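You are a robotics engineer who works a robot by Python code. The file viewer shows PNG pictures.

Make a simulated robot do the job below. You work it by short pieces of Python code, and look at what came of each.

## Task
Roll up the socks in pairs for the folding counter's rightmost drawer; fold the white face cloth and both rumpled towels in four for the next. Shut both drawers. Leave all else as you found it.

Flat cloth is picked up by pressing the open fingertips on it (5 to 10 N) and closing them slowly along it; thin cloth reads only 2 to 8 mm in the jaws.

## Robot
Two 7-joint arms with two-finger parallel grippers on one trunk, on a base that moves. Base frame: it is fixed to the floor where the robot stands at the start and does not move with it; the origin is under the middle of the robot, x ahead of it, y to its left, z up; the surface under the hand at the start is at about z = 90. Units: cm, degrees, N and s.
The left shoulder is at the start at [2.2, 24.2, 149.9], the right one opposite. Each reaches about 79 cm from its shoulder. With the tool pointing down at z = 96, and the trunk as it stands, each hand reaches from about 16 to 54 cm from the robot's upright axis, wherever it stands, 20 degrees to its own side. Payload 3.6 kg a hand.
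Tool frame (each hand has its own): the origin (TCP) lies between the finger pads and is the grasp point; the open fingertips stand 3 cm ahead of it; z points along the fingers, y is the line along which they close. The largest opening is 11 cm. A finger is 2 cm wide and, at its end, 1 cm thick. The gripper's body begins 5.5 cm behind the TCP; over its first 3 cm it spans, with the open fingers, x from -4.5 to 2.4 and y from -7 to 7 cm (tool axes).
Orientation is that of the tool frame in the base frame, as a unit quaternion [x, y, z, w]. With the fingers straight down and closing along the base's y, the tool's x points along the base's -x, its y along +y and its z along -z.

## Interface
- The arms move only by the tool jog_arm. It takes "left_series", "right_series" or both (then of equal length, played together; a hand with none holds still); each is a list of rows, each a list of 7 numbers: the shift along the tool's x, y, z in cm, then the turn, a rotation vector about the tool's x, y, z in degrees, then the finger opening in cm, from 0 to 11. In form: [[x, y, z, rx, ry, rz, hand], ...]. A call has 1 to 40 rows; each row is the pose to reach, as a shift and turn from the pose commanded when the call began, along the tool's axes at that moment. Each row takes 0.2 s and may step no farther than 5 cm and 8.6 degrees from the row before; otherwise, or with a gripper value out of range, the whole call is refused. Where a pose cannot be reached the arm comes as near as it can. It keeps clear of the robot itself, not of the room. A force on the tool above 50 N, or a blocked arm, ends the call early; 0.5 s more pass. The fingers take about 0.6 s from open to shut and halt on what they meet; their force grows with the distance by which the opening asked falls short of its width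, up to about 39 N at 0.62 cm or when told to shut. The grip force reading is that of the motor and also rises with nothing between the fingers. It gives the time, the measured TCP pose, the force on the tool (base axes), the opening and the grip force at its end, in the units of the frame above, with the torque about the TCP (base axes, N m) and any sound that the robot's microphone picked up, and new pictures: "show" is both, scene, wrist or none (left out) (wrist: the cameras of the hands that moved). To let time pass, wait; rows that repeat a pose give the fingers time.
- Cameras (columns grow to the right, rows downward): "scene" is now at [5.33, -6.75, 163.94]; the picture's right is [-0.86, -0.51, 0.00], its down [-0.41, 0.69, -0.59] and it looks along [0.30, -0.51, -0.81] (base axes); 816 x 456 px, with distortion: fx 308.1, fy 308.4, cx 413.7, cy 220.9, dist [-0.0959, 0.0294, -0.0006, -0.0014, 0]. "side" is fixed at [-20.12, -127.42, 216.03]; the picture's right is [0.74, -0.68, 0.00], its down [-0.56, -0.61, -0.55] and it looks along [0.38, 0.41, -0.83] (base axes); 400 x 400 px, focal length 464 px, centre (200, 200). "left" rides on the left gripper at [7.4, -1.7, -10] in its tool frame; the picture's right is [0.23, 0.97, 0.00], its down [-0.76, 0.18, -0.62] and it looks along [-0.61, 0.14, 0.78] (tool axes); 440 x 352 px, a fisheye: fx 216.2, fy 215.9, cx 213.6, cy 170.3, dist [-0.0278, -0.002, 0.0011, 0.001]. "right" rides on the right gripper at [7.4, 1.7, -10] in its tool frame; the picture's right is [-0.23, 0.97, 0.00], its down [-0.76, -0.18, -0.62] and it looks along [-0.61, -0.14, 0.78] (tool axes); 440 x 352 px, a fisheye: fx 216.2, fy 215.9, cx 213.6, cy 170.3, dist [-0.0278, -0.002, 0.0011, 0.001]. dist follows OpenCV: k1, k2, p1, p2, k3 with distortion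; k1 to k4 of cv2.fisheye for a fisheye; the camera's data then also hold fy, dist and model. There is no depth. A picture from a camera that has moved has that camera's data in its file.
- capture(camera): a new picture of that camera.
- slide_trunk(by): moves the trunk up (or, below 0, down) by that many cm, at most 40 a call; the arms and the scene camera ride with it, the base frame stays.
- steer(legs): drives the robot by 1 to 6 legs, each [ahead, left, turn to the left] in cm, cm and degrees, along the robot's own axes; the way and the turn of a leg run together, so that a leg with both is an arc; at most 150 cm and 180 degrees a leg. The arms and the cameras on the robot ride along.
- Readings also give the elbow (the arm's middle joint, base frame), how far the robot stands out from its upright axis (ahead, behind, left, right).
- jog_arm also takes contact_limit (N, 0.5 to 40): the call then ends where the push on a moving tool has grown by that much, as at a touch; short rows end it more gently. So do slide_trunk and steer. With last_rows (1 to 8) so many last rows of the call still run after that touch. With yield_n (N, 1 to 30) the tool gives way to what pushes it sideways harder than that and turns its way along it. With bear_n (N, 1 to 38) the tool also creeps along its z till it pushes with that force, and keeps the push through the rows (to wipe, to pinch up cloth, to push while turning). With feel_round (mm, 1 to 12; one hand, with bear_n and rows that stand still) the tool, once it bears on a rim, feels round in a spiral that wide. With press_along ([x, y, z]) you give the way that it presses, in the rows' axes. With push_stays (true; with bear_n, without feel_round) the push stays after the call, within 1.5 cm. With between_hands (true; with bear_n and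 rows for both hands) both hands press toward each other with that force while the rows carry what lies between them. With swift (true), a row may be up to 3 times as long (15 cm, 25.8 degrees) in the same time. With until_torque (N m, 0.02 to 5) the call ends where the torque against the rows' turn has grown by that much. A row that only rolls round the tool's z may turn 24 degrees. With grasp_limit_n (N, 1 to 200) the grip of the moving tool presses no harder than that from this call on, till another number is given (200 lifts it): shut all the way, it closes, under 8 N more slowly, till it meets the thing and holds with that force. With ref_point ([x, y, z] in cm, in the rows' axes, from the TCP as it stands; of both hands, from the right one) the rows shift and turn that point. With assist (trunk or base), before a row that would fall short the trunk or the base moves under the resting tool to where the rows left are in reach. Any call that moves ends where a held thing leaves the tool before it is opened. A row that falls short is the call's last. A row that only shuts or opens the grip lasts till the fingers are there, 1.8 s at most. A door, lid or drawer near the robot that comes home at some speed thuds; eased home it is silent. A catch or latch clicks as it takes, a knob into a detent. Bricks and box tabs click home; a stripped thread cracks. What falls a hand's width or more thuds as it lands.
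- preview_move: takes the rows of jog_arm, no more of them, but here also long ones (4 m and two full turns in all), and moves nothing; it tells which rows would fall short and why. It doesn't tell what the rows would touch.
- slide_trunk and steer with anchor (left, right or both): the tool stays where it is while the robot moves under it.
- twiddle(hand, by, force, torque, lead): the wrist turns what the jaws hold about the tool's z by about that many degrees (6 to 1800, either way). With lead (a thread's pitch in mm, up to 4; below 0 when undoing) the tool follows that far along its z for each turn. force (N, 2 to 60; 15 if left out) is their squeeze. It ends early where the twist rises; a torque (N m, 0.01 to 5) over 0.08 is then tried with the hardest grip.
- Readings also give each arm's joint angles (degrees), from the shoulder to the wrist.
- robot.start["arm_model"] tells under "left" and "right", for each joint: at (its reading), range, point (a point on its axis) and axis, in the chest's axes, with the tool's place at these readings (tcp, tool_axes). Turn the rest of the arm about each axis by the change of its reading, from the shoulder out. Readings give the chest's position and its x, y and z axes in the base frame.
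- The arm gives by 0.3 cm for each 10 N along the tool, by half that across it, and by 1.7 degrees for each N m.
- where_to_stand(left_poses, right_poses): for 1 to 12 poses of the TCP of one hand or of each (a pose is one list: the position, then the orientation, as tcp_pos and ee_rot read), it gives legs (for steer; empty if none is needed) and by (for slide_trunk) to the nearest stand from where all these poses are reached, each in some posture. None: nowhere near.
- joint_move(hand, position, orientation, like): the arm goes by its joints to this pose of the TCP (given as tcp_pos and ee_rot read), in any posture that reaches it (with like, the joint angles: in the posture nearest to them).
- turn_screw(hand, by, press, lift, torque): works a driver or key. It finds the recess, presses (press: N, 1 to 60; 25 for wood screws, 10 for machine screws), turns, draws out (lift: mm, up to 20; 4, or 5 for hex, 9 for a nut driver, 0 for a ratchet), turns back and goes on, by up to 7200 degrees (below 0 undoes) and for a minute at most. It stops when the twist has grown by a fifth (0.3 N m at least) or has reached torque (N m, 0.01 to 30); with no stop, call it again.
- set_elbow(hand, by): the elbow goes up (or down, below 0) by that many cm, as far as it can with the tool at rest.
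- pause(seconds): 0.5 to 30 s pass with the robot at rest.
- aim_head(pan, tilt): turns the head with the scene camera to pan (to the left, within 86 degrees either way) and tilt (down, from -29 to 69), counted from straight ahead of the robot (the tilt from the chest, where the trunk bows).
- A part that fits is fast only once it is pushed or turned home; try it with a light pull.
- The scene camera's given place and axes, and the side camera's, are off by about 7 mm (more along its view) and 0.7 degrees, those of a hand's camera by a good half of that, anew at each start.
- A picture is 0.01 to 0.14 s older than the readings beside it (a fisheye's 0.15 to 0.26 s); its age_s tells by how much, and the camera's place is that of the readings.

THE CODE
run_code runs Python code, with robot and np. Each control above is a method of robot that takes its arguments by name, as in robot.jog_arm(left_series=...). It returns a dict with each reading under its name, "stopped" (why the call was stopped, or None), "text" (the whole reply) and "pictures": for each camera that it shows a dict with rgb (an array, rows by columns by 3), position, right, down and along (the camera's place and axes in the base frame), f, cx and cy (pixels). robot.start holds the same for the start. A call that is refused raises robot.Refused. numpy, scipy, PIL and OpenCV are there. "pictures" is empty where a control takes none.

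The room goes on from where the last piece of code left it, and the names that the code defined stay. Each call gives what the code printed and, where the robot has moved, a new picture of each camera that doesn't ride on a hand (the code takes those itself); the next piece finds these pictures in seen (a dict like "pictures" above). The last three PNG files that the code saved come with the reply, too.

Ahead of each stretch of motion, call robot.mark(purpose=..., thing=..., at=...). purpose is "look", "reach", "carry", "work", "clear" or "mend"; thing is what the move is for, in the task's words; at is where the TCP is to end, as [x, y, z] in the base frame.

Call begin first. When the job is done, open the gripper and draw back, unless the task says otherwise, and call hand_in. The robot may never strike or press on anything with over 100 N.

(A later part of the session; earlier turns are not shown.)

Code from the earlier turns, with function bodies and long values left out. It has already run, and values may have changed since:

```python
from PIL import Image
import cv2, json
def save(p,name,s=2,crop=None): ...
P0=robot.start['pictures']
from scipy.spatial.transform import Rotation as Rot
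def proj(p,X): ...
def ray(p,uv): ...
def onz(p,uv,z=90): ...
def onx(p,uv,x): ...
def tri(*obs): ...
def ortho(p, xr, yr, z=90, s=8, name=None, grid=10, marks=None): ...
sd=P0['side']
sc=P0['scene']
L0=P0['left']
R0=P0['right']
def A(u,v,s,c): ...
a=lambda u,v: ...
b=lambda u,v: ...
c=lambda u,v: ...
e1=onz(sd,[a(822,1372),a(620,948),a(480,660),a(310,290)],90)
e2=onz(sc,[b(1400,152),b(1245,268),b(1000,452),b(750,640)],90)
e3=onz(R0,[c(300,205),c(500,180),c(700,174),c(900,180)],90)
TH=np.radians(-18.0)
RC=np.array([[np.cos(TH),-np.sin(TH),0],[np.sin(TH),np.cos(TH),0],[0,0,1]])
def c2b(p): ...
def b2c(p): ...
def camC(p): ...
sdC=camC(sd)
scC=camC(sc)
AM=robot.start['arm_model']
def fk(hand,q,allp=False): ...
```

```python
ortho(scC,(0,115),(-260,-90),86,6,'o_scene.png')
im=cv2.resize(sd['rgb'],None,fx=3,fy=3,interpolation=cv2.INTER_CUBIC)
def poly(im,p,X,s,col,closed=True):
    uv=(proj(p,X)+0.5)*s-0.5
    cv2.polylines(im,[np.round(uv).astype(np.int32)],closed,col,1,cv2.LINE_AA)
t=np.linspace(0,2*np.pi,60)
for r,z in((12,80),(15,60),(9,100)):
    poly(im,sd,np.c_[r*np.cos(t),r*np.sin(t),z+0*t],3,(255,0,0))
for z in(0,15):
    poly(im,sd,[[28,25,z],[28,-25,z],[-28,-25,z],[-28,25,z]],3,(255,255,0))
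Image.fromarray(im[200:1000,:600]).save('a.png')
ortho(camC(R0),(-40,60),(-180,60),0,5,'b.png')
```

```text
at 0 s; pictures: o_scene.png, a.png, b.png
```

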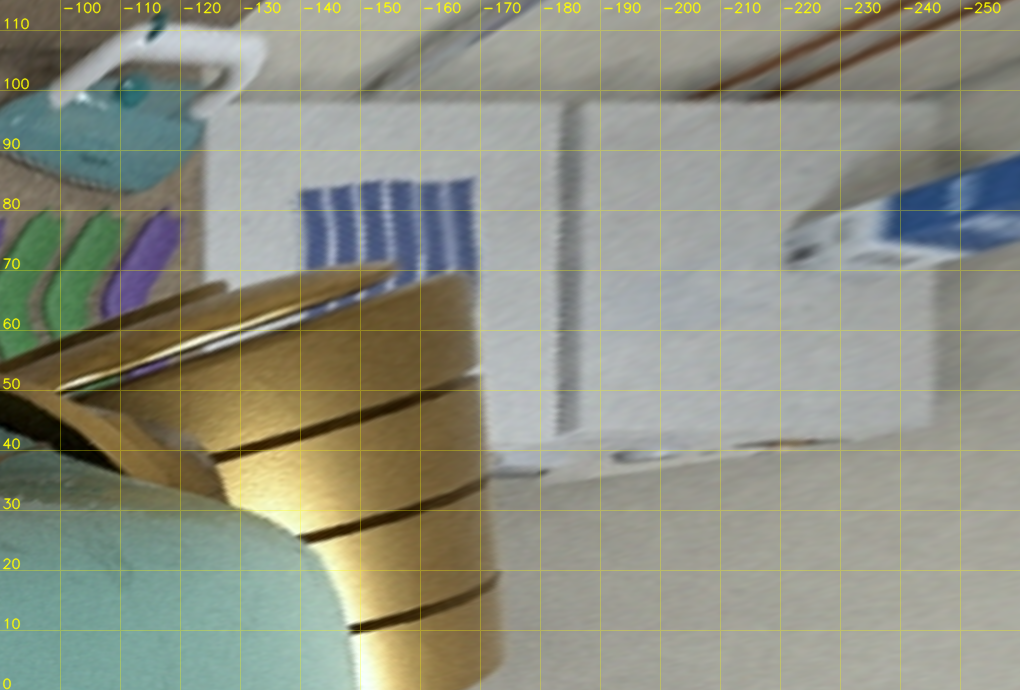

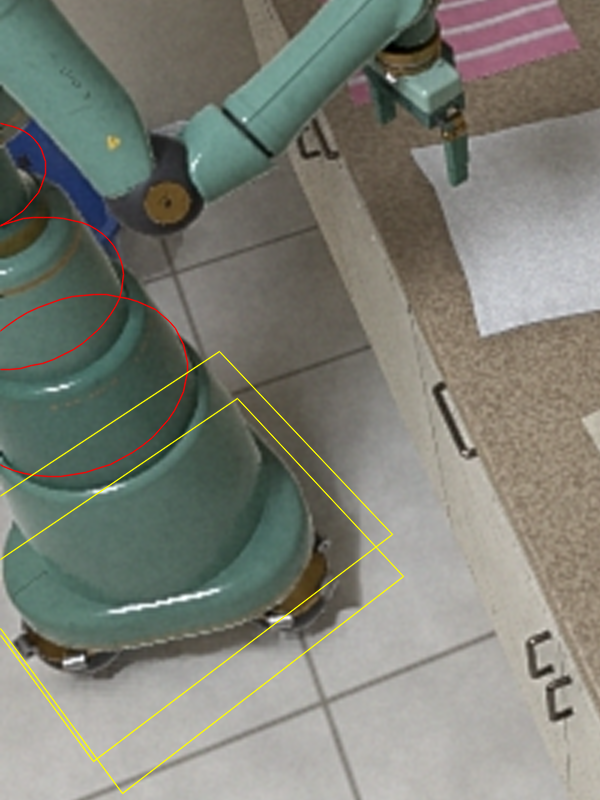

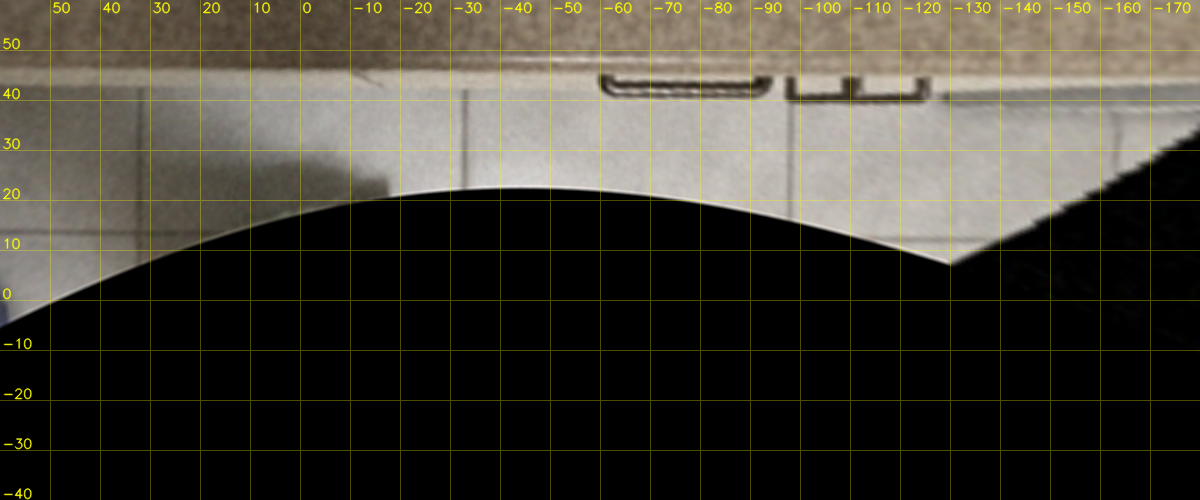

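```python
a3=lambda u,v:A(u,v+200,3,(0,0))
print(onz(sd,[a3(332,570),a3(325,600),a3(290,628),a3(20,655),a3(70,668)],7))
print(onz(sd,[a3(312,530),a3(290,585),a3(150,640),a3(40,635),a3(5,580),a3(270,440)],17))
RD=np.array([[-1,0,0],[0,1,0],[0,0,-1]],float)
def Rz(a): return Rot.from_euler('z',a,degrees=True).as_matrix()
def ori(yaw=0,pitch=0,roll=0):
    # counter frame. yaw about vertical; pitch>0: fingers point away along the tool's -x heading; roll>0: fingers point to the tool's +y side
    return Rz(yaw)@Rot.from_euler('y',-pitch,degrees=True).as_matrix()@Rot.from_euler('x',roll,degrees=True).as_matrix()@RD
print(ori(0,30,0)[:,2],ori(0,0,30)[:,2],ori(90,0,30)[:,2])
from scipy.optimize import least_squares
def ik(hand,pos,R,q0,w=0.02):
    rg=np.array(AM[hand]['range'],float)
    q0=np.clip(np.array(q0,float),rg[:,0]+1e-3,rg[:,1]-1e-3)
    def f(q):
        p,Rq=fk(hand,q)
        return np.r_[p-pos,Rot.from_matrix(Rq@R.T).as_rotvec()*30,w*(q-q0)*0.1]
    s=least_squares(f,q0,bounds=(rg[:,0],rg[:,1]),xtol=1e-6,ftol=1e-6)
    e=f(s.x)
    return s.x,np.linalg.norm(e[:3]),np.degrees(np.linalg.norm(e[3:6])/30)
def ikC(hand,pos,R,stand,q0):
    # stand: U,V,heading,chest z
    Rb=Rz(stand[2]);p=Rb.T@(np.array(pos,float)-np.array([stand[0],stand[1],stand[3]]))
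    q,ep,er=ik(hand,p,Rb.T@R,q0)
    el=Rb@fk(hand,q,True)[2][3]+np.array([stand[0],stand[1],stand[3]])
    return q,ep,er,el
qL=robot.start['left_joint angles'];qR=robot.start['right_joint angles']
np.set_printoptions(precision=2,suppress=True,linewidth=160)
for st in[(16,-88,0,135),(16,-88,0,140)]:
    print(st)
    for h,p,R in[('left',(48.5,-81,93),ori(20)),('left',(48.5,-109,93),ori(20)),('right',(68,-82,93),ori(-30)),('right',(68,-110,93),ori(-30)),('right',(68,-82,93),ori(-30,10,5)),
       ('right',(48,-99,93),ori(90,0,-50)),('right',(50,-99,93),ori(90,0,50)),('left',(48,-99,93),ori(-90,0,50)),('left',(50,-99,93),ori(-90,0,-50))]:
        q,ep,er,el=ikC(h,p,R,st,qL if h=='left' else qR);print(h,p,R[:,2],q.round(),round(ep,2),round(er,1),el.round())
```

```text
[[ 18.33 -19.42   7.  ]
 [ 14.19 -23.08   7.  ]
 [  7.01 -23.27   7.  ]
 [-27.71   2.34   7.  ]
 [-22.96  -5.08   7.  ]]
[[ 18.42 -16.57  17.  ]
 [ 10.03 -22.22  17.  ]
 [-11.35 -15.25  17.  ]
 [-23.39  -3.01  17.  ]
 [-22.64   9.1   17.  ]
 [ 23.41   2.22  17.  ]]
[ 0.5        0.        -0.8660254] [ 0.         0.5       -0.8660254] [-5.00000000e-01  1.11022302e-16 -8.66025404e-01]
(16, -88, 0, 135)
left (48.5, -81, 93) [ 0.  0. -1.] [   9.   -0.  -33.  103.   61. -143.  111.] 0.0 0.0 [ 25. -66. 105.]
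left (48.5, -109, 93) [ 0.  0. -1.] [ 53. -23. -90.  53.  82. -95. 127.] 2.32 2.7 [ 40. -79. 118.]
right (68, -82, 93) [ 0.  0. -1.] [ 36. -23.  -7.  61. 124. 130. 172.] 9.72 10.5 [  37. -100.  114.]
right (68, -110, 93) [ 0.  0. -1.] [ 37.  -5.   5.  59. 133. 118. 169.] 0.0 0.0 [  39. -110.  112.]
right (68, -82, 93) [ 0.19 -0.01 -0.98] [ 31. -23.  -8.  70. 126. 121. 172.] 9.73 13.8 [  35. -100.  112.]
right (48, -99, 93) [ 0.77 -0.   -0.64] [ -8.  22. -49. 118. 124.  78. 127.] 0.0 0.0 [  16. -122.  105.]
right (50, -99, 93) [-0.77  0.   -0.64] [ 44.   1. -49.  40. 164. 164.  48.] 1.74 0.3 [  41. -110.  114.]
left (48, -99, 93) [ 0.77  0.   -0.64] [  45.   -9. -109.   84.   36. -115.   57.] 0.0 0.0 [ 39. -72. 113.]
left (50, -99, 93) [-0.77 -0.   -0.64] [  58.  -23.  -89.   19.  143. -122.   -5.] 3.93 4.7 [ 41. -79. 120.]
(16, -88, 0, 140)
left (48.5, -81, 93) [ 0.  0. -1.] [  10.    5.  -38.   95.   54. -125.  103.] 0.0 0.0 [ 26. -63. 110.]
left (48.5, -109, 93) [ 0.  0. -1.] [ 47. -23. -90.  48.  74. -87. 121.] 3.24 3.7 [ 38. -79. 121.]
right (68, -82, 93) [ 0.  0. -1.] [ 34. -23.  -0.  56. 130. 116. 172.] 10.76 14.5 [  37. -100.  118.]
right (68, -110, 93) [ 0.  0. -1.] [ 40. -10.  20.  47. 129. 100. 172.] 0.0 0.0 [  40. -108.  118.]
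right (68, -82, 93) [ 0.19 -0.01 -0.98] [ 29. -23.  -0.  63. 135. 104. 172.] 10.22 17.8 [  34. -100.  116.]
right (48, -99, 93) [ 0.77 -0.   -0.64] [ -9.  20. -49. 107. 123.  69. 137.] 0.0 0.0 [  15. -121.  110.]
right (50, -99, 93) [-0.77  0.   -0.64] [ 41.  -6. -31.  28. 150. 154.  46.] 0.0 0.0 [  40. -107.  119.]
left (48, -99, 93) [ 0.77  0.   -0.64] [  41.  -12. -113.   72.   29. -104.   55.] 0.0 0.0 [ 37. -73. 117.]
left (50, -99, 93) [-0.77 -0.   -0.64] [  53.  -23.  -89.   16.  135. -115.  -12.] 5.57 6.7 [ 40. -79. 124.]
at 0 s; pictures: none, as the robot has not moved
```

```python
Z0={h:fk(h,[0]*7,True) for h in('left','right')}
print(Z0['left'])
def rotax(ax,ang):
    return Rot.from_rotvec(np.outer(np.atleast_1d(ang),ax)).as_matrix()
def wrap(a): return (a+180)%360-180
def sub1(ax,p,q):
    # angle about ax taking p to q (arrays n,3)
    pp=p-np.outer(p@ax,ax);qq=q-np.outer(q@ax,ax)
    return np.arctan2(np.cross(pp,qq)@ax,(pp*qq).sum(1))
def three(a1,a2,a3,R):
    # R = R(a1,t1)R(a2,t2)R(a3,t3); two solutions
    n=len(R);v=R@a3;d=v@a1
    c0=(a1@a2)*(a2@a3);A_=a1@a3-c0;B_=a1@np.cross(a2,a3);m=np.hypot(A_,B_);ph=np.arctan2(B_,A_)
    x=(d-c0)/m;ok=np.abs(x)<=1;out=[]
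    for sg in(1,-1):
        t2=ph+sg*np.arccos(np.clip(x,-1,1));R2=rotax(a2,t2)
        t1=sub1(a1,R2@a3,v);R1=rotax(a1,t1)
        R3=np.transpose(R1@R2,(0,2,1))@R
        e=np.cross(a3,a2);e/=np.linalg.norm(e)
        t3=sub1(a3,np.tile(e,(n,1)),R3@e)
        out.append(np.degrees(np.c_[t1,t2,t3]))
    return out,ok
def allik(hand,pos,R,n=72):
    tcp0,T0,pts,axs=Z0[hand];axs=np.round(axs,3);axs=axs/np.linalg.norm(axs,axis=1,keepdims=True)
    S=pts[1];E=pts[3];W0=pts[5];rg=np.array(AM[hand]['range'],float)
    W=pos-19.0*R[:,2];D=np.linalg.norm(W-S)
    q4s=np.radians(np.linspace(11.5,146,300));ws=E+rotax(axs[3],q4s)@(W0-E)-S;ds=np.linalg.norm(ws,axis=1)
    if D>ds[0] or D<ds[-1]: return np.zeros((0,7)),np.zeros((0,3)),np.zeros(0)
    q4=np.interp(-D,-ds,q4s);R4=rotax(axs[3],q4)[0];w=E+R4@(W0-E)-S
    d=(W-S)/D;w=w/np.linalg.norm(w);cr=np.cross(w,d);Ra=Rot.from_rotvec(cr/np.linalg.norm(cr)*np.arctan2(np.linalg.norm(cr),w@d)).as_matrix()
    Rs=rotax(d,np.linspace(0,2*np.pi,n,endpoint=False))@Ra
    sh,ok1=three(axs[0],axs[1],axs[2],Rs)
    Rw=np.transpose(Rs@R4,(0,2,1))@(R@T0.T)
    wr,ok2=three(axs[4],axs[5],axs[6],Rw)
    el=S+Rs@(E-S);Q=[];EL=[]
    for s in sh:
        for k in wr:
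            q=wrap(np.c_[s,np.full(n,np.degrees(q4)),k]);m=ok1&ok2
            Q.append(q[m]);EL.append(el[m])
    Q=np.concatenate(Q);EL=np.concatenate(EL)
    mg=np.minimum(Q-rg[:,0],rg[:,1]-Q).min(1)
    k=mg>0
    return Q[k],EL[k],mg[k]
def best(hand,pos,R,stand,sg=None,zmin=100):
    Rb=Rz(stand[2]);o=np.array([stand[0],stand[1],stand[3]]);p=Rb.T@(np.array(pos,float)-o)
    Q,EL,mg=allik(hand,p,Rb.T@R);EL=EL@Rb.T+o
    k=(np.abs(Q[:,1])<95)&((EL[:,2]>zmin)|(EL[:,0]<33))
    if sg: k&=np.sign(Q[:,5])==sg
    if not k.any(): return None
    i=np.argmax(np.where(k,mg,-1))
    return round(mg[i]),Q[i].round().astype(int).tolist(),EL[i].round().astype(int).tolist()
p,R=fk('right',qR);Q,EL,mg=allik('right',p,R);print(Q[np.argmin(np.abs(Q-qR).sum(1))],qR)
p,R=fk('left',qL);Q,EL,mg=allik('left',p,R);print(Q[np.argmin(np.abs(Q-qL).sum(1))],qL)
for st in[(18,-88,0,135),(18,-92,5,135),(18,-85,5,135)]:
    print(st)
    for h,p,R in[('left',(48.5,-81,93),ori(20)),('left',(48.5,-109,93),ori(20)),('left',(48.5,-109,102),ori(20)),('right',(68,-82,93),ori(-30)),('right',(68,-82,93),ori(-20,10,10)),('right',(68,-110,93),ori(-30)),
       ('right',(48,-99,93),ori(90,0,-50)),('right',(50,-99,93),ori(90,0,50)),('left',(48,-99,93),ori(-90,0,50)),('left',(50,-99,93),ori(-90,0,-50))]:
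        print(h,p,R[:,2],best(h,p,R,st,1),best(h,p,R,st,-1))
```

```text
(array([  1.96,  24.17, -78.98]), array([[-1.,  0.,  0.],
       [ 0.,  1., -0.],
       [-0., -0., -1.]]), array([[  1.95,  17.39,   0.02],
       [  1.95,  24.19,   0.02],
       [  1.96,  24.19,  -9.34],
       [  4.88,  24.19, -31.17],
       [  1.96,  24.18, -40.39],
       [  1.96,  24.18, -59.98],
       [  1.96,  24.18, -65.48]]), array([[ 0.  , -1.  ,  0.  ],
       [ 1.  , -0.  ,  0.  ],
       [-0.  ,  0.  ,  1.  ],
       [-0.  , -1.  ,  0.  ],
       [-0.  ,  0.  ,  1.  ],
       [-0.  , -0.87,  0.5 ],
       [-0.  ,  0.  ,  1.  ]]))
[  5.96  21.52   8.55 104.79 141.58 147.73 117.28] [5.8, 22.6, 7.7, 104.8, 143.6, 146.8, 119.2]
[  30.65  -11.87  -35.88   80.94   68.95 -146.92   99.41] [30.5, -12.1, -35.6, 80.9, 68.6, -147.0, 99.2]
(18, -88, 0, 135)
left (48.5, -81, 93) [ 0.  0. -1.] (28, [75, 20, -119, 107, -136, 75, -84], [49, -56, 126]) (37, [27, 20, -61, 107, 78, -127, 130], [35, -56, 109])
left (48.5, -109, 93) [ 0.  0. -1.] None None
left (48.5, -109, 102) [ 0.  0. -1.] None None
right (68, -82, 93) [ 0.  0. -1.] None None
right (68, -82, 93) [ 0.22  0.1  -0.97] (16, [61, -7, -90, 48, -143, 73, -121], [47, -106, 120]) (16, [61, -7, -90, 48, 78, -73, 100], [47, -106, 120])
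right (68, -110, 93) [ 0.  0. -1.] (42, [70, 29, -101, 67, -120, 76, -130], [47, -125, 125]) (53, [64, 30, -89, 67, 97, -83, 94], [46, -125, 123])
right (48, -99, 93) [ 0.77 -0.   -0.64] (24, [16, 34, -80, 120, 121, 99, 145], [28, -127, 109]) (24, [49, 29, -118, 120, 24, -115, 62], [41, -125, 115])
right (50, -99, 93) [-0.77  0.   -0.64] (37, [57, 14, -92, 58, -122, 126, 91], [46, -117, 118]) (21, [50, 13, -77, 58, 143, -139, 9], [44, -117, 116])
left (48, -99, 93) [ 0.77  0.   -0.64] (17, [26, -6, -92, 86, 119, 113, 144], [33, -70, 107]) (17, [26, -6, -92, 86, 13, -113, 38], [33, -70, 107])
left (50, -99, 93) [-0.77 -0.   -0.64] None None
(18, -92, 5, 135)
left (48.5, -81, 93) [ 0.  0. -1.] (28, [76, 22, -119, 107, -135, 73, -91], [46, -56, 127]) (37, [27, 21, -60, 107, 79, -125, 122], [32, -57, 109])
left (48.5, -109, 93) [ 0.  0. -1.] None None
left (48.5, -109, 102) [ 0.  0. -1.] None None
right (68, -82, 93) [ 0.  0. -1.] None None
right (68, -82, 93) [ 0.22  0.1  -0.97] (16, [62, -7, -89, 45, -143, 74, -117], [48, -107, 121]) (16, [62, -7, -89, 45, 78, -74, 104], [48, -107, 121])
right (68, -110, 93) [ 0.  0. -1.] (42, [70, 32, -101, 73, -122, 76, -122], [49, -128, 125]) (56, [63, 33, -89, 73, 96, -83, 102], [48, -128, 123])
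right (48, -99, 93) [ 0.77 -0.   -0.64] (26, [16, 29, -82, 118, 115, 108, 144], [32, -128, 108]) (26, [48, 24, -117, 118, 33, -124, 71], [44, -124, 114])
right (50, -99, 93) [-0.77  0.   -0.64] (38, [57, 15, -92, 61, -115, 120, 99], [48, -119, 118]) (23, [47, 14, -72, 61, 141, -137, 14], [46, -119, 114])
left (48, -99, 93) [ 0.77  0.   -0.64] (22, [22, -1, -89, 92, 118, 107, 140], [30, -70, 106]) (22, [22, -1, -89, 92, 7, -107, 29], [30, -70, 106])
left (50, -99, 93) [-0.77 -0.   -0.64] None None
(18, -85, 5, 135)
left (48.5, -81, 93) [ 0.  0. -1.] (28, [76, 9, -119, 99, -132, 74, -87], [47, -56, 126]) (38, [50, 15, -89, 99, 84, -105, 133], [41, -53, 115])
left (48.5, -109, 93) [ 0.  0. -1.] None None
left (48.5, -109, 102) [ 0.  0. -1.] None None
right (68, -82, 93) [ 0.  0. -1.] (20, [65, -3, -91, 43, -133, 86, -122], [50, -102, 122]) (20, [65, -3, -91, 43, 97, -86, 108], [50, -102, 122])
right (68, -82, 93) [ 0.22  0.1  -0.97] (30, [69, 7, -102, 64, -133, 68, -107], [51, -107, 123]) (30, [61, 7, -89, 64, 76, -76, 108], [49, -108, 120])
right (68, -110, 93) [ 0.  0. -1.] (42, [68, 41, -98, 74, -122, 75, -129], [47, -125, 125]) (64, [57, 41, -79, 74, 94, -87, 94], [45, -125, 121])
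right (48, -99, 93) [ 0.77 -0.   -0.64] (20, [11, 42, -77, 124, 119, 98, 150], [29, -127, 111]) (20, [54, 35, -126, 124, 25, -118, 73], [44, -123, 118])
right (50, -99, 93) [-0.77  0.   -0.64] (47, [61, 26, -100, 69, -108, 115, 98], [48, -118, 120]) (21, [46, 25, -72, 69, 143, -138, 11], [45, -118, 115])
left (48, -99, 93) [ 0.77  0.   -0.64] (8, [23, -15, -91, 76, 120, 105, 144], [30, -70, 108]) (8, [23, -15, -91, 76, 7, -105, 31], [30, -70, 108])
left (50, -99, 93) [-0.77 -0.   -0.64] None None
at 0 s; pictures: none, as the robot has not moved
```

```python
def mgn(*a,**k):
    r=best(*a,**k);return -1 if r is None else r[0]
res=[]
for V in(-88,-91,-94,-97):
  for hd in(-10,-5,0,5,10):
    for z in(125,130,135,140):
        st=(18,V,hd,z)
        m=[mgn('left',(49,-81,93),ori(20),st,-1),mgn('left',(49,-109,93),ori(20),st,-1),mgn('right',(67,-81,93),ori(-25,8,0),st),mgn('right',(67,-109,93),ori(-25,8,0),st)]
        res.append((min(m),st,m))
res.sort(key=lambda r:-r[0])
for r in res[:10]:print(r)
res=[]
for V in(-88,-91,-94,-97):
  for hd in(-20,-15,-10,-5,0,5,10):
    for z in(125,130,135,140):
        st=(18,V,hd,z)
        m=[mgn('right',(49,-81,93),ori(20),st),mgn('right',(49,-109,93),ori(20),st),mgn('left',(67,-81,93),ori(-25,8,0),st,-1),mgn('left',(67,-109,93),ori(-25,8,0),st,-1)]
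        res.append((min(m),st,m))
res.sort(key=lambda r:-r[0])
for r in res[:10]:print(r)
```

```text
(5, (18, -97, 10, 125), [28, 5, 6, 48])
(4, (18, -94, 5, 125), [25, 4, 6, 51])
(3, (18, -91, 0, 125), [23, 3, 5, 56])
(2, (18, -88, -5, 125), [22, 2, 4, 53])
(-1, (18, -88, -10, 125), [18, 8, -1, 45])
(-1, (18, -88, -10, 130), [23, 7, -1, 43])
(-1, (18, -88, -10, 135), [30, 4, -1, 40])
(-1, (18, -88, -10, 140), [38, 0, -1, 35])
(-1, (18, -88, -5, 130), [27, 1, -1, 51])
(-1, (18, -88, -5, 135), [34, -1, -1, 47])
(8, (18, -88, -15, 125), [10, 30, 44, 8])
(7, (18, -91, -10, 125), [9, 27, 47, 7])
(6, (18, -94, -5, 125), [8, 24, 51, 6])
(6, (18, -97, 0, 125), [7, 22, 56, 6])
(5, (18, -88, -20, 125), [5, 35, 39, 18])
(5, (18, -88, -20, 130), [5, 40, 44, 14])
(4, (18, -88, -20, 135), [4, 47, 51, 4])
(4, (18, -91, -15, 125), [4, 31, 42, 17])
(4, (18, -91, -15, 130), [4, 36, 47, 14])
(3, (18, -91, -15, 135), [3, 43, 54, 6])
at 0 s; pictures: none, as the robot has not moved
```

```python
ST=dict(robot.start)
def upd(r):
    global ST
    for k,v in r.items():
        if k!='pictures': ST[k]=v
    return r
def pose(h):
    return b2c(ST[h+'_tcp_pos']),RC.T@Rot.from_quat(ST[h+'_ee_rot']).as_matrix()
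def stand():
    x,y,hd=ST['robot x, y, heading'];p=b2c([x,y,0]);return np.array([p[0],p[1],hd+18.0,ST['chest position'][2]])
def ypr(R):
    e=Rot.from_matrix(R@RD.T).as_euler('ZYX',degrees=True);return np.array([e[0],-e[1],e[2]])
def status(r=None,hs=('left','right')):
    if r is not None and r.get('stopped'): print('STOPPED:',r['stopped'])
    if r is not None:
        for ln in r['text'].split('\n'):
            if ln.split(':')[0] not in robot.start and ln.strip(): print('  |',ln)
    print('t',ST['time'],'stand',stand().round(1))
    for h in hs:
        p,R=pose(h);print(' ',h,p.round(2),'ypr',ypr(R).round(1),'w',ST[h+'_grip_width'],'gf',ST[h+'_gripper_force'],'F',b2c(ST[h+'_ft_force']).round(1),'q',np.round(ST[h+'_joint angles']).astype(int),'el',b2c(ST[h+'_elbow']).round())
def mark(purpose,thing,at):
    robot.mark(purpose=purpose,thing=thing,at=[float(x) for x in c2b(at)])
def cap(c):
    r=robot.capture(camera=c)
    return camC(r['pictures'][c])
mark('reach','socks',(53,-86.5,114))
# leg 1: turn by -18 on a short way; leg 2: straight
w1=np.array([-1.0,-14.0]);d1=(Rz(-9)[:2,:2]@w1)*0.996
rest=np.array([12,-85])-b2c([d1[0],d1[1],0])[:2];print(rest)
r=upd(robot.steer(legs=[[w1[0],w1[1],-17.9],[float(rest[0]),float(rest[1]),0]]));status(r)
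r=upd(robot.aim_head(pan=0,tilt=58));status(r);print(ST['stands out'])
```

```text
[ 10.8  -71.07]
t 7.3 stand [ 12.2 -85.2  -0.4 149.9]
  left [ 52.8  -86.81 114.06] ypr [-0.5 -0.4  0.1] w 11.0 gf 0.1 F [-0.1 -0.1 -0.1] q [  33   -9  -41   81   74 -144  102] el [ 33. -68. 125.]
  right [  47.13 -123.69  110.96] ypr [-0.2 -0.2 -0.4] w 11.0 gf 0.0 F [-0.2  0.2  0.1] q [  6  23   8 105 144 147 119] el [  19. -122.  122.]
t 9.0 stand [ 12.2 -85.2  -0.4 149.9]
  left [ 52.78 -86.87 114.07] ypr [-0.5 -0.4  0.1] w 11.0 gf 0.1 F [ 0.   0.  -0.1] q [  33   -9  -41   81   74 -144  102] el [ 33. -68. 125.]
  right [  47.09 -123.74  110.93] ypr [-0.2 -0.2 -0.4] w 11.0 gf 0.1 F [-0.2  0.  -0.1] q [  6  23   8 105 144 147 119] el [  19. -122.  122.]
[46.0, 28.0, 30.0, 45.0]
at 9 s; pictures: scene, side
```

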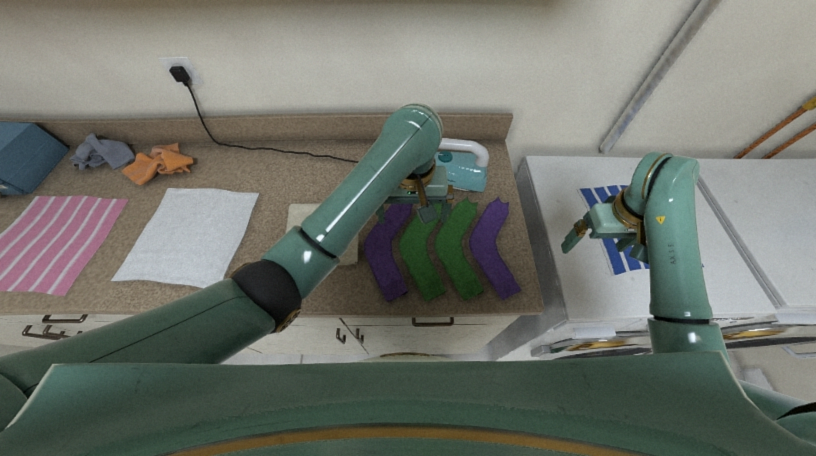

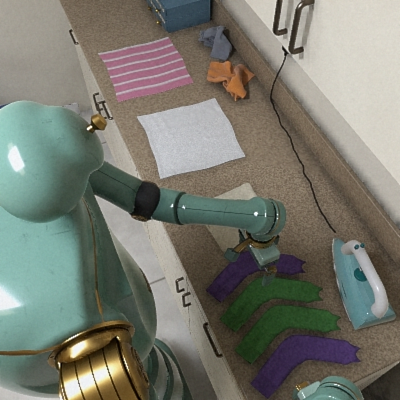

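```python
V1={c:cap(c) for c in('scene','side','left','right')}
ims=[]
for c in('scene','side','left'):
    ortho(V1[c],(30,85),(-125,-65),90.3,10,'t.png',grid=5);ims.append(np.array(Image.open('t.png')))
Image.fromarray(np.concatenate(ims,1)).save('a.png')
save(np.concatenate([V1['left']['rgb'],V1['right']['rgb']],1),'b.png',2)
save(V1['scene'],'c.png',2)
print({k:v for k,v in V1['scene'].items() if k!='rgb'})
```

```text
{'position': array([ 20.47, -85.17, 163.36]), 'right': array([-0.01, -1.  , -0.  ]), 'down': array([-0.85,  0.01, -0.53]), 'along': array([ 0.53, -0.  , -0.85]), 'f': 308.1, 'cx': 413.7, 'cy': 220.9, 'fy': 308.4, 'dist': array([-0.1 ,  0.03, -0.  , -0.  ,  0.  ]), 'model': 'radial', 'age_s': 0.024}
at 9 s; pictures: a.png, b.png, c.png
```

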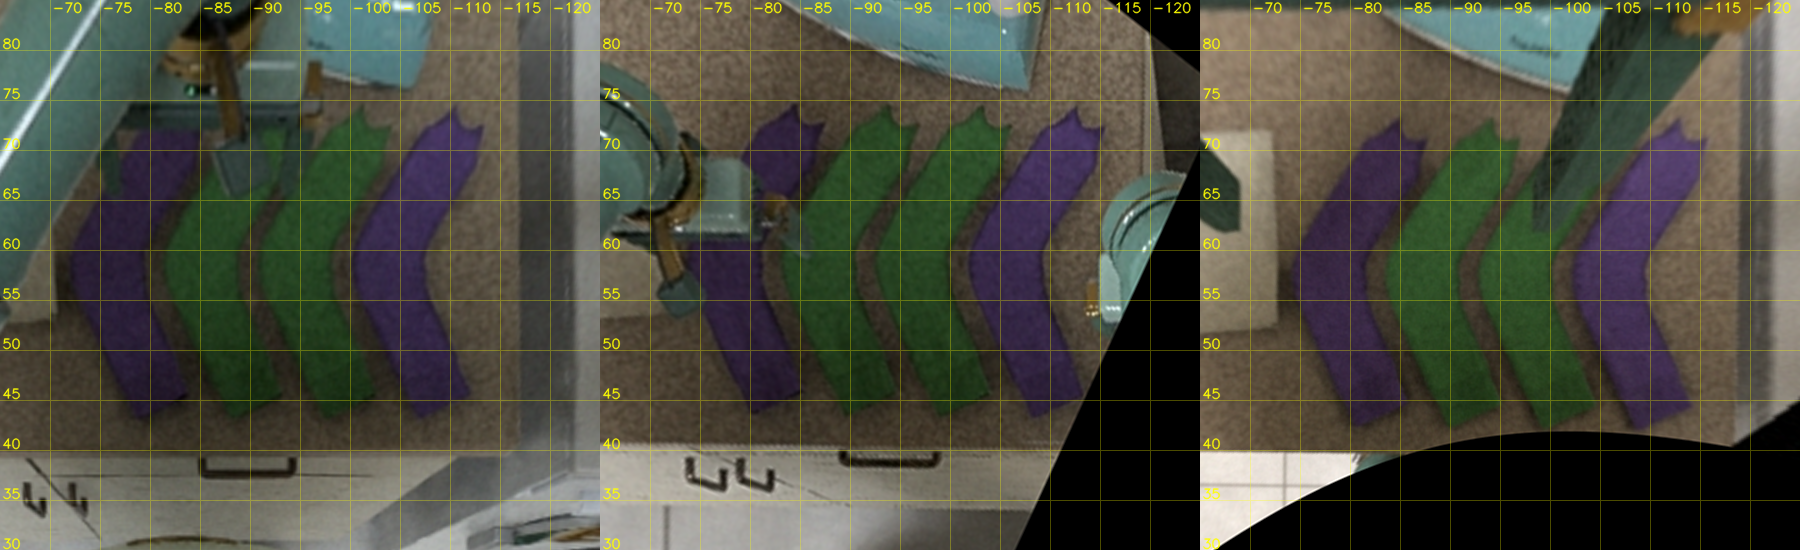

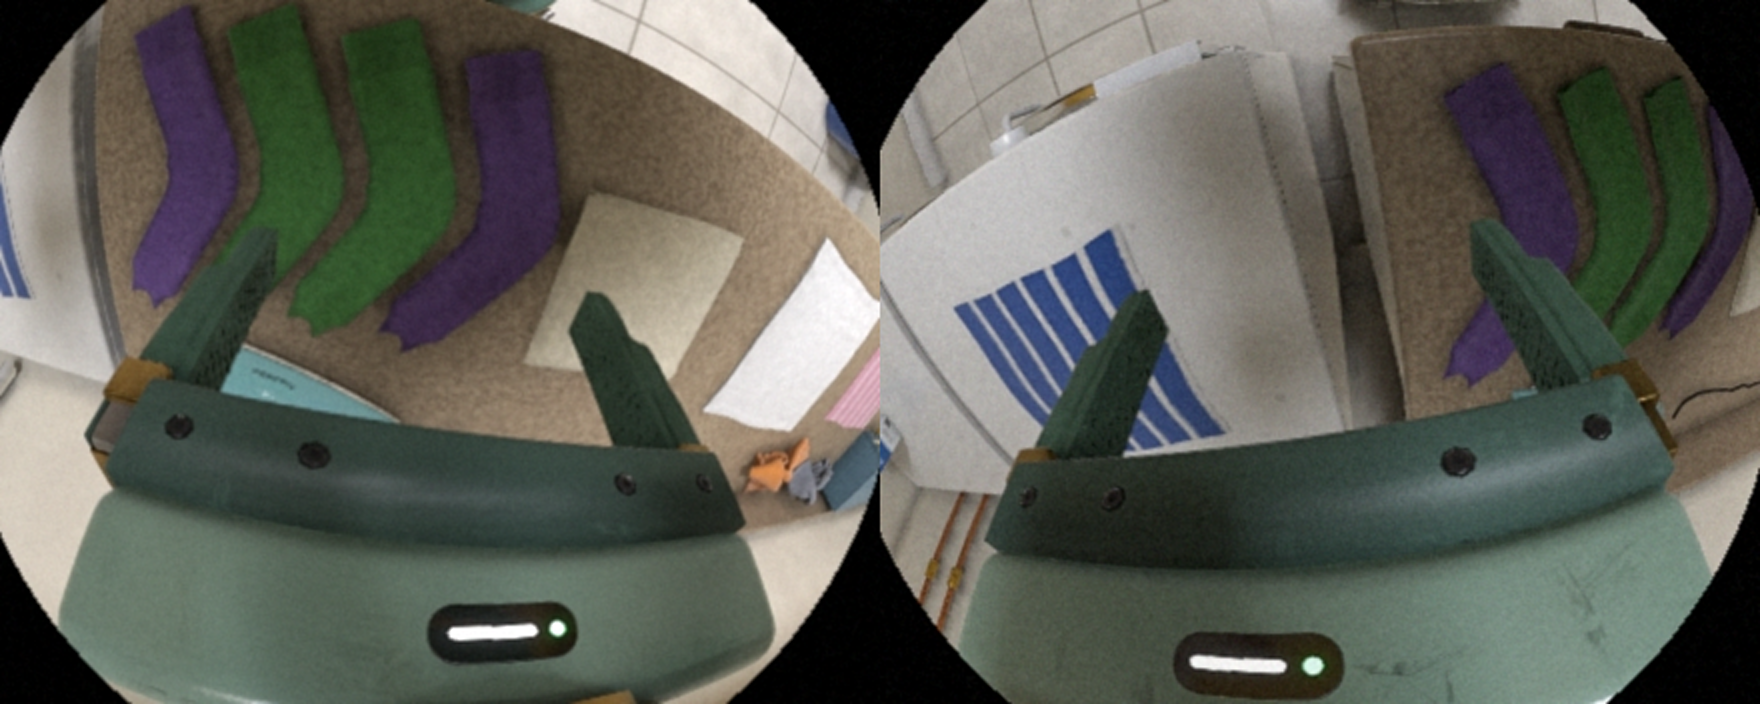

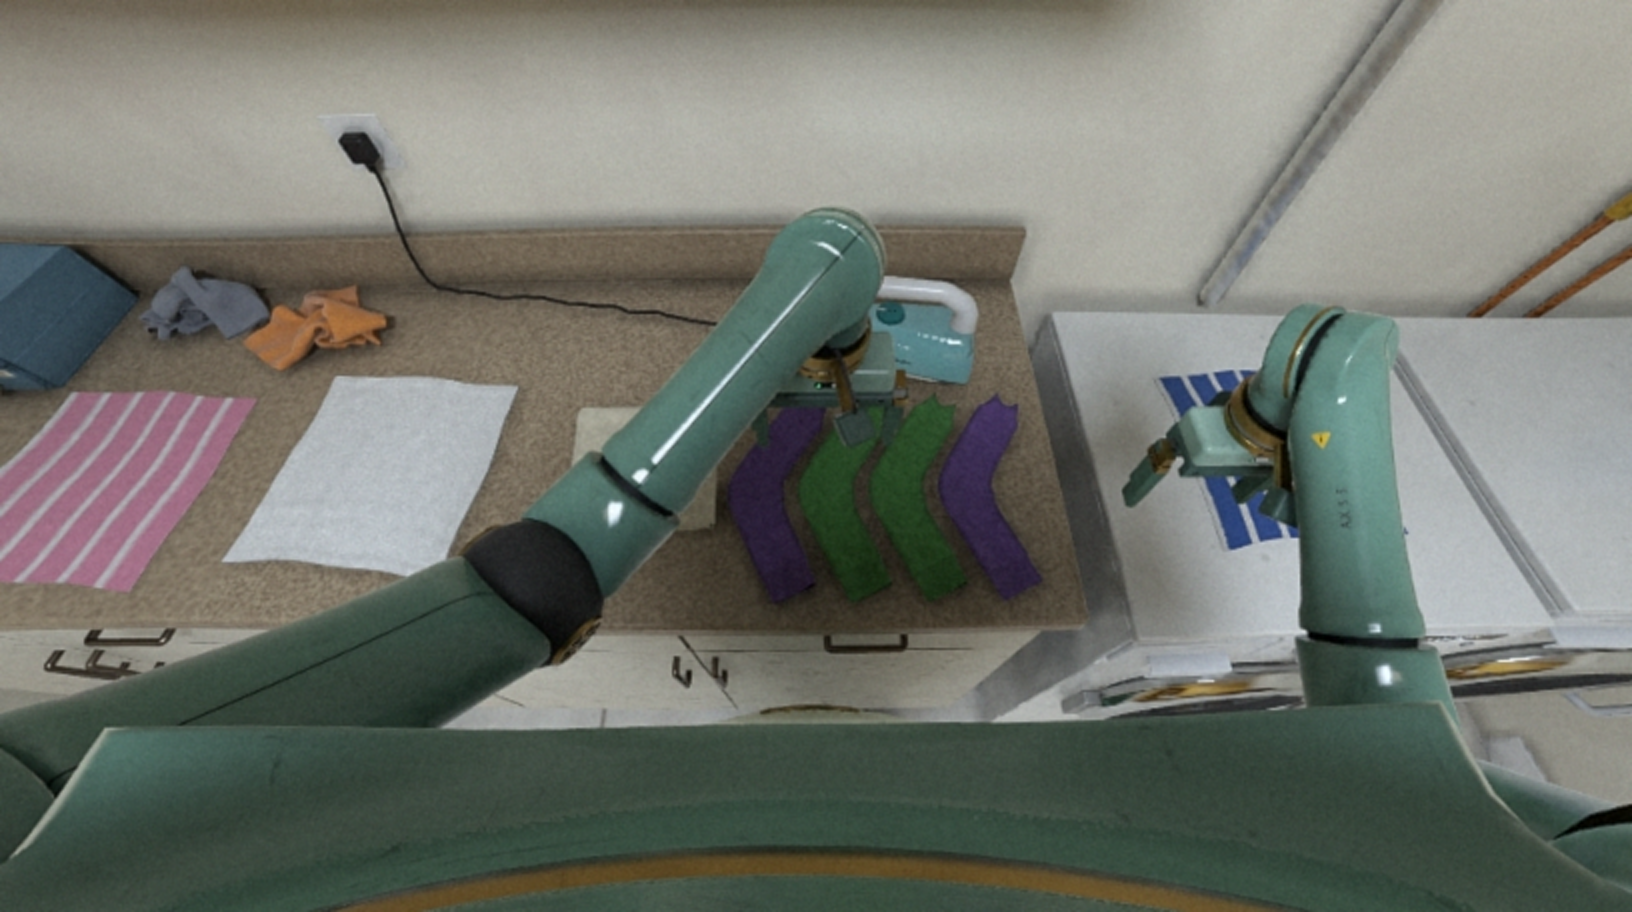

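```python
PICS=[('scene',camC(P0['scene'])),('side',camC(P0['side'])),('left',camC(P0['left'])),('right',camC(P0['right']))]+[(c,V1[c]) for c in('scene','side','left','right')]
LM=np.array([[49.5,-7.2],[47,-37.5],[77.3,-40.7],[80,-10.3],[46,3],[47.5,33],[78,31],[76.3,0.8],[52.5,-52.2],[54,-72],[73.5,-71.3],[73,-51],
 [45,-82.5],[45,-92],[45,-101.3],[45,-110.7],[72.5,-85],[72.5,-94.5],[72.5,-104],[72.5,-113.3],[47,18],[77,16]])
CAL={c:np.zeros(6) for c in('scene','side','left','right')}
def corr(c,p,x=None):
    x=CAL[c] if x is None else x
    R=np.array([p['right'],p['down'],p['along']]).T
    q=dict(p);q['position']=p['position']+R@x[:3];R2=R@Rot.from_rotvec(np.radians(x[3:])).as_matrix()
    q['right'],q['down'],q['along']=R2.T
    return q
def patch(p,c,h,z=90.3,s=10):
    return ortho(p,(c[0]-h,c[0]+h-1e-6),(c[1]-h,c[1]+h-1e-6),z,s,grid=0)
def feat(im):
    f=np.log(im.astype(np.float32)+12);f=cv2.GaussianBlur(f,(0,0),2.0)
    return np.dstack([f.mean(2)*0.6,f[...,0]-f[...,1],f[...,2]-f[...,1]]).astype(np.float32)
def match():
    obs=[];sheet=[]
    for j,l in enumerate(LM):
        ref=PICS[5][1] if j<8 or j>=20 else PICS[1][1]
        ref=corr('side',ref);T=feat(patch(ref,l,3.5));row=[]
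        for i,(c,p) in enumerate(PICS):
            pc=corr(c,p);im=patch(pc,l,6.5);I=feat(im)
            m=cv2.matchTemplate(I,T,cv2.TM_CCOEFF_NORMED);_,mx,_,loc=cv2.minMaxLoc(m)
            X=np.array([l[0]-(loc[1]-30)/10,l[1]-(loc[0]-30)/10,90.3]);uv=proj(pc,X)[0]
            ok=mx>0.92 and 0<loc[0]<m.shape[1]-1 and 0<loc[1]<m.shape[0]-1 and 3<uv[0]<p['rgb'].shape[1]-3 and 3<uv[1]<p['rgb'].shape[0]-3
            if ok: obs.append((i,j,uv))
            im=im.copy();cv2.drawMarker(im,(loc[0]+35,loc[1]+35),(0,255,0) if ok else (255,0,0),0,12,1);row.append(cv2.resize(im,(80,80)))
        sheet.append(np.concatenate(row,0))
    Image.fromarray(np.concatenate(sheet,1)).save('a.png')
    return obs
OBS=match();print(len(OBS))
save(np.concatenate([P0['left']['rgb'][100:200,100:330],P0['right']['rgb'][95:195,110:340]],0),'b.png',6)
```

```text
78
at 9 s; pictures: a.png, b.png
```

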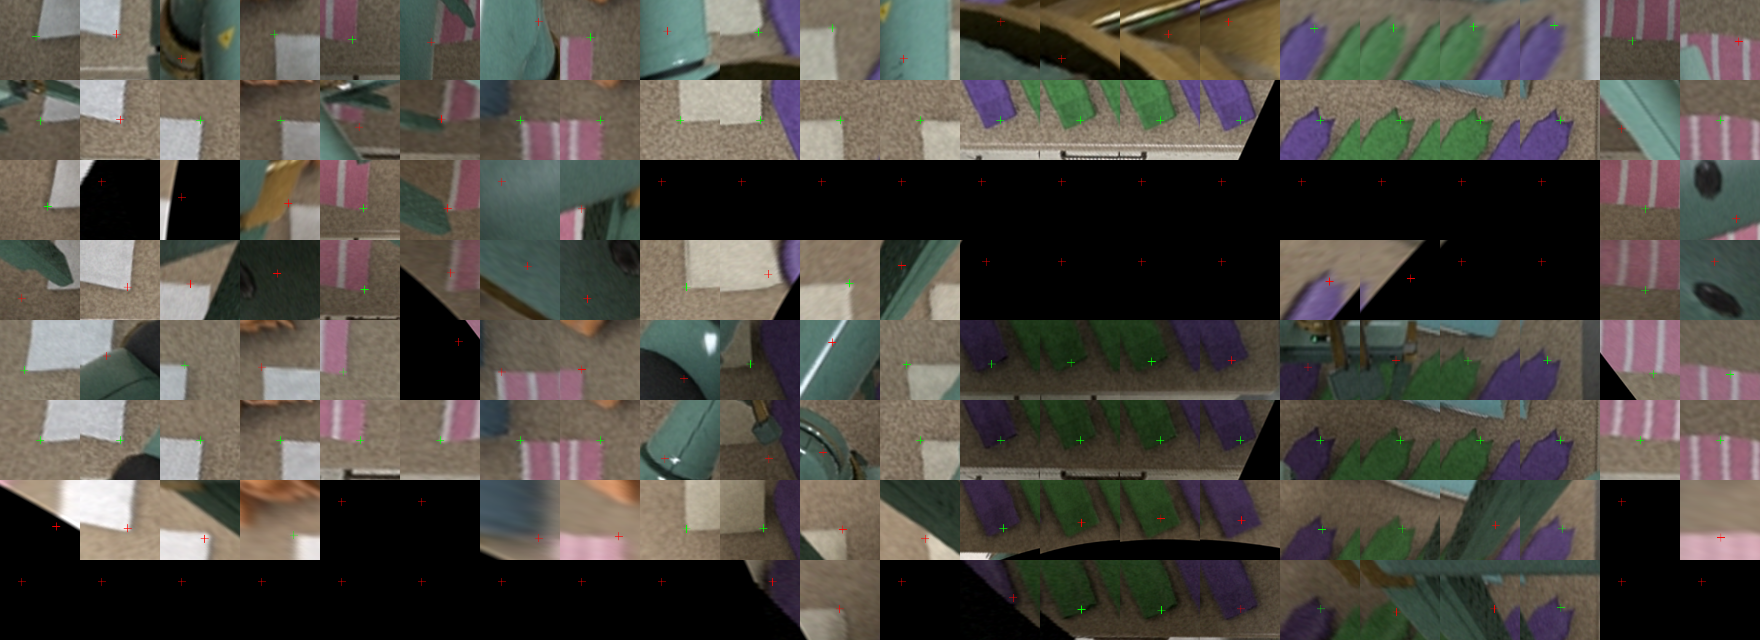

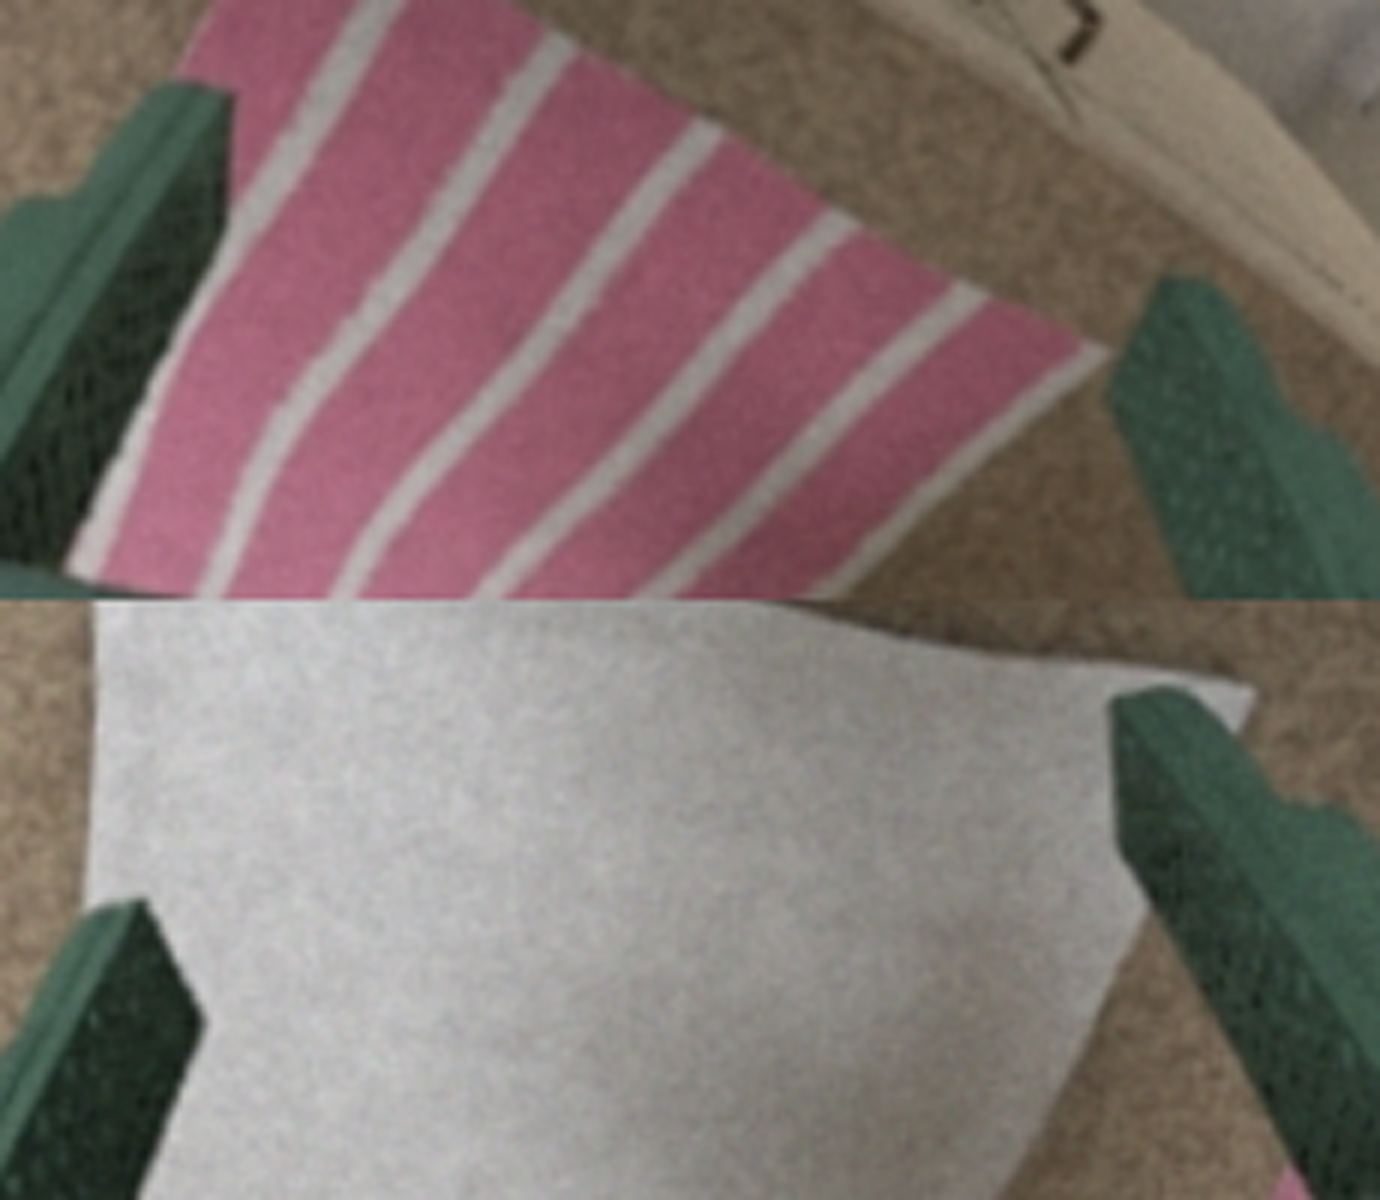

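```python
tipsT=np.array([[1,-5.5,3],[-1,-5.5,3],[1,5.5,3],[-1,5.5,3]],float)
tipsUV={'left':np.array([A(u,v,6,(100,100)) for u,v in[(233,93),(229,237),(1160,276),(1108,388)]]),
        'right':np.array([A(u,v-600,6,(110,95)) for u,v in[(144,898),(207,1020),(1110,699),(1117,848)]])}
def toolcam(h):
    p=P0[h];R=Rot.from_quat(robot.start[h+'_ee_rot']).as_matrix();t=np.array(robot.start[h+'_tcp_pos']);q=dict(p)
    sg=-1 if h=='left' else 1
    q['position']=R.T@(p['position']-t)
    for k in('right','down','along'):q[k]=R.T@p[k]
    return q
TC={h:toolcam(h) for h in('left','right')}
for h in TC: print(h,TC[h]['position'],proj(TC[h],tipsT)-tipsUV[h])
cams=['scene','side','left','right']
def ba(OBS):
    n=len(LM)
    def f(x):
        cal={c:x[6*i:6*i+6] for i,c in enumerate(cams)};zc=x[24];P=x[25:25+2*n].reshape(n,2);dp=x[25+2*n:].reshape(len(PICS),3)
        pcs=[]
        for i,(c,p) in enumerate(PICS):
            q=corr(c,p,cal[c]);q['position']=q['position']+dp[i];pcs.append(q)
        r=[]
        for i,j,uv in OBS:
            z=zc+(0.6 if 8<=j<12 else 0.3 if 12<=j<20 else 0.1)
            r+=list((proj(pcs[i],[P[j,0],P[j,1],z])[0]-uv)/0.6)
        for h in TC: r+=list(((proj(corr(h,TC[h],cal[h]),tipsT)-tipsUV[h])/1.0).ravel())
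        for c in cams:
            s=1 if c in('scene','side') else 0.55
            r+=list(cal[c][:3]/(0.5*s))+list(cal[c][3:]/(0.5*s))
        for i,(c,p) in enumerate(PICS): r+=list(dp[i]/{'side':0.01,'scene':0.15,'left':0.25,'right':0.25}[c])
        r+=list(((P-LM)/10).ravel())+[(zc-90)/1.0]
        return np.array(r)
    x0=np.r_[np.zeros(24),90,LM.ravel(),np.zeros(3*len(PICS))]
    s=least_squares(f,x0,loss='soft_l1',max_nfev=30)
    return s,f(s.x)
s,e=ba(OBS)
for i,c in enumerate(cams): CAL[c]=s.x[6*i:6*i+6];print(c,CAL[c])
print('zc',s.x[24],'rms px',np.sqrt(np.mean(e[:2*len(OBS)]**2))*0.6,np.abs(e[:2*len(OBS)]).max()*0.6);print(s.x[25:25+2*len(LM)].reshape(-1,2)-LM);print(s.x[25+2*len(LM):].reshape(-1,3))
for h in TC: print(h,proj(corr(h,TC[h]),tipsT)-tipsUV[h])
```

```text
left [  7.51  -1.61 -10.11] [[-2.33 -1.8 ]
 [-2.8  -1.18]
 [-5.77 -1.59]
 [-7.16  0.67]]
right [  7.46   1.69 -10.  ] [[ 4.35  0.21]
 [ 4.13  0.84]
 [-4.79  1.74]
 [-4.68  1.71]]
scene [ 1.48  0.62  0.57 -0.    0.58  0.61]
side [-0.27  0.04  0.09 -0.37 -0.13  0.05]
left [-0.39 -0.17  0.35 -0.13  0.13  0.27]
right [-0.01 -0.02  0.86  0.09  0.01  0.14]
zc 89.62070405226866 rms px 1.6732611399105293 17.776610015421454
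[[-0.93 -0.92]
 [-0.9  -0.53]
 [-0.9  -0.46]
 [-1.07 -0.96]
 [-1.1  -0.43]
 [-1.01 -1.  ]
 [-1.17 -1.15]
 [-1.02 -0.69]
 [-0.98 -0.77]
 [-0.99 -0.7 ]
 [-0.95 -0.53]
 [-1.12 -0.77]
 [-0.92 -0.59]
 [-0.87 -0.51]
 [-0.89 -0.5 ]
 [-0.84 -0.46]
 [-0.94 -0.5 ]
 [-0.91 -0.49]
 [-0.88 -0.44]
 [-0.9  -0.43]
 [-1.09 -0.69]
 [-1.29 -1.55]]
[[ 0.01 -0.04 -0.06]
 [ 0.   -0.   -0.  ]
 [-0.02  0.24 -0.21]
 [-0.11 -0.05  0.21]
 [-0.04 -0.02  0.01]
 [-0.    0.    0.  ]
 [ 0.17  0.08  0.17]
 [ 0.17 -0.05  0.03]]
left [[ 0.37 -1.18]
 [-0.22  0.13]
 [ 0.13 -0.54]
 [-1.67  1.95]]
right [[ 0.31 -0.43]
 [ 0.85  1.31]
 [-0.42 -1.16]
 [-0.42  0.32]]
at 9 s; pictures: none, as the robot has not moved
```

```python
TC['left']['position']=np.array([7.43,-1.68,-10.03]);TC['right']['position']=np.array([7.43,1.68,-10.0])
LM=LM+np.array([-0.9,-0.6])
OBS=match()
for it in range(2):
    s,e=ba(OBS);ee=np.linalg.norm(e[:2*len(OBS)].reshape(-1,2),axis=1)*0.6
    print([(o[0],o[1],round(x,1)) for o,x in zip(OBS,ee) if x>1.5])
    OBS=[o for o,x in zip(OBS,ee) if x<2]
for i,c in enumerate(cams): CAL[c]=s.x[6*i:6*i+6];print(c,CAL[c])
print(len(OBS),'zc',s.x[24],'rms px',np.sqrt(np.mean(ee**2)));print(s.x[25+2*len(LM):].reshape(-1,3))
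def cap(c):
    r=robot.capture(camera=c)
    return corr(c,camC(r['pictures'][c]))
def multi(ps,xr,yr,z=90.0,s=10,name='a.png',grid=5,marks=None,gain=1.0,axis=1):
    ims=[]
    for p in ps:
        q=dict(p);q['rgb']=np.clip(255*(p['rgb']/255.)**(1/gain),0,255).astype(np.uint8)
        ortho(q,xr,yr,z,s,'/tmp/t.png',grid=grid,marks=marks);ims.append(np.array(Image.open('/tmp/t.png')))
    Image.fromarray(np.concatenate(ims,axis)).save(name)
multi([corr(c,V1[c]) for c in('scene','side','left')],(30,85),(-125,-65),90.0,10,'b.png',gain=1.3)
```

```text
[]
[]
scene [ 0.69  0.45  0.54 -0.15  1.05  0.5 ]
side [-0.15  0.14  0.08 -0.32 -0.21  0.06]
left [-0.31 -0.18  0.25 -0.14  0.14  0.23]
right [-0.01 -0.03  0.83  0.11  0.02  0.16]
79 zc 89.65131287531675 rms px 0.3758875506558547
[[ 0.02 -0.02 -0.04]
 [ 0.    0.    0.  ]
 [-0.03  0.22 -0.17]
 [-0.14 -0.07  0.19]
 [-0.03 -0.03 -0.  ]
 [-0.   -0.   -0.  ]
 [ 0.17  0.03  0.16]
 [ 0.11  0.02  0.03]]
at 9 s; pictures: a.png, t.png, b.png
```

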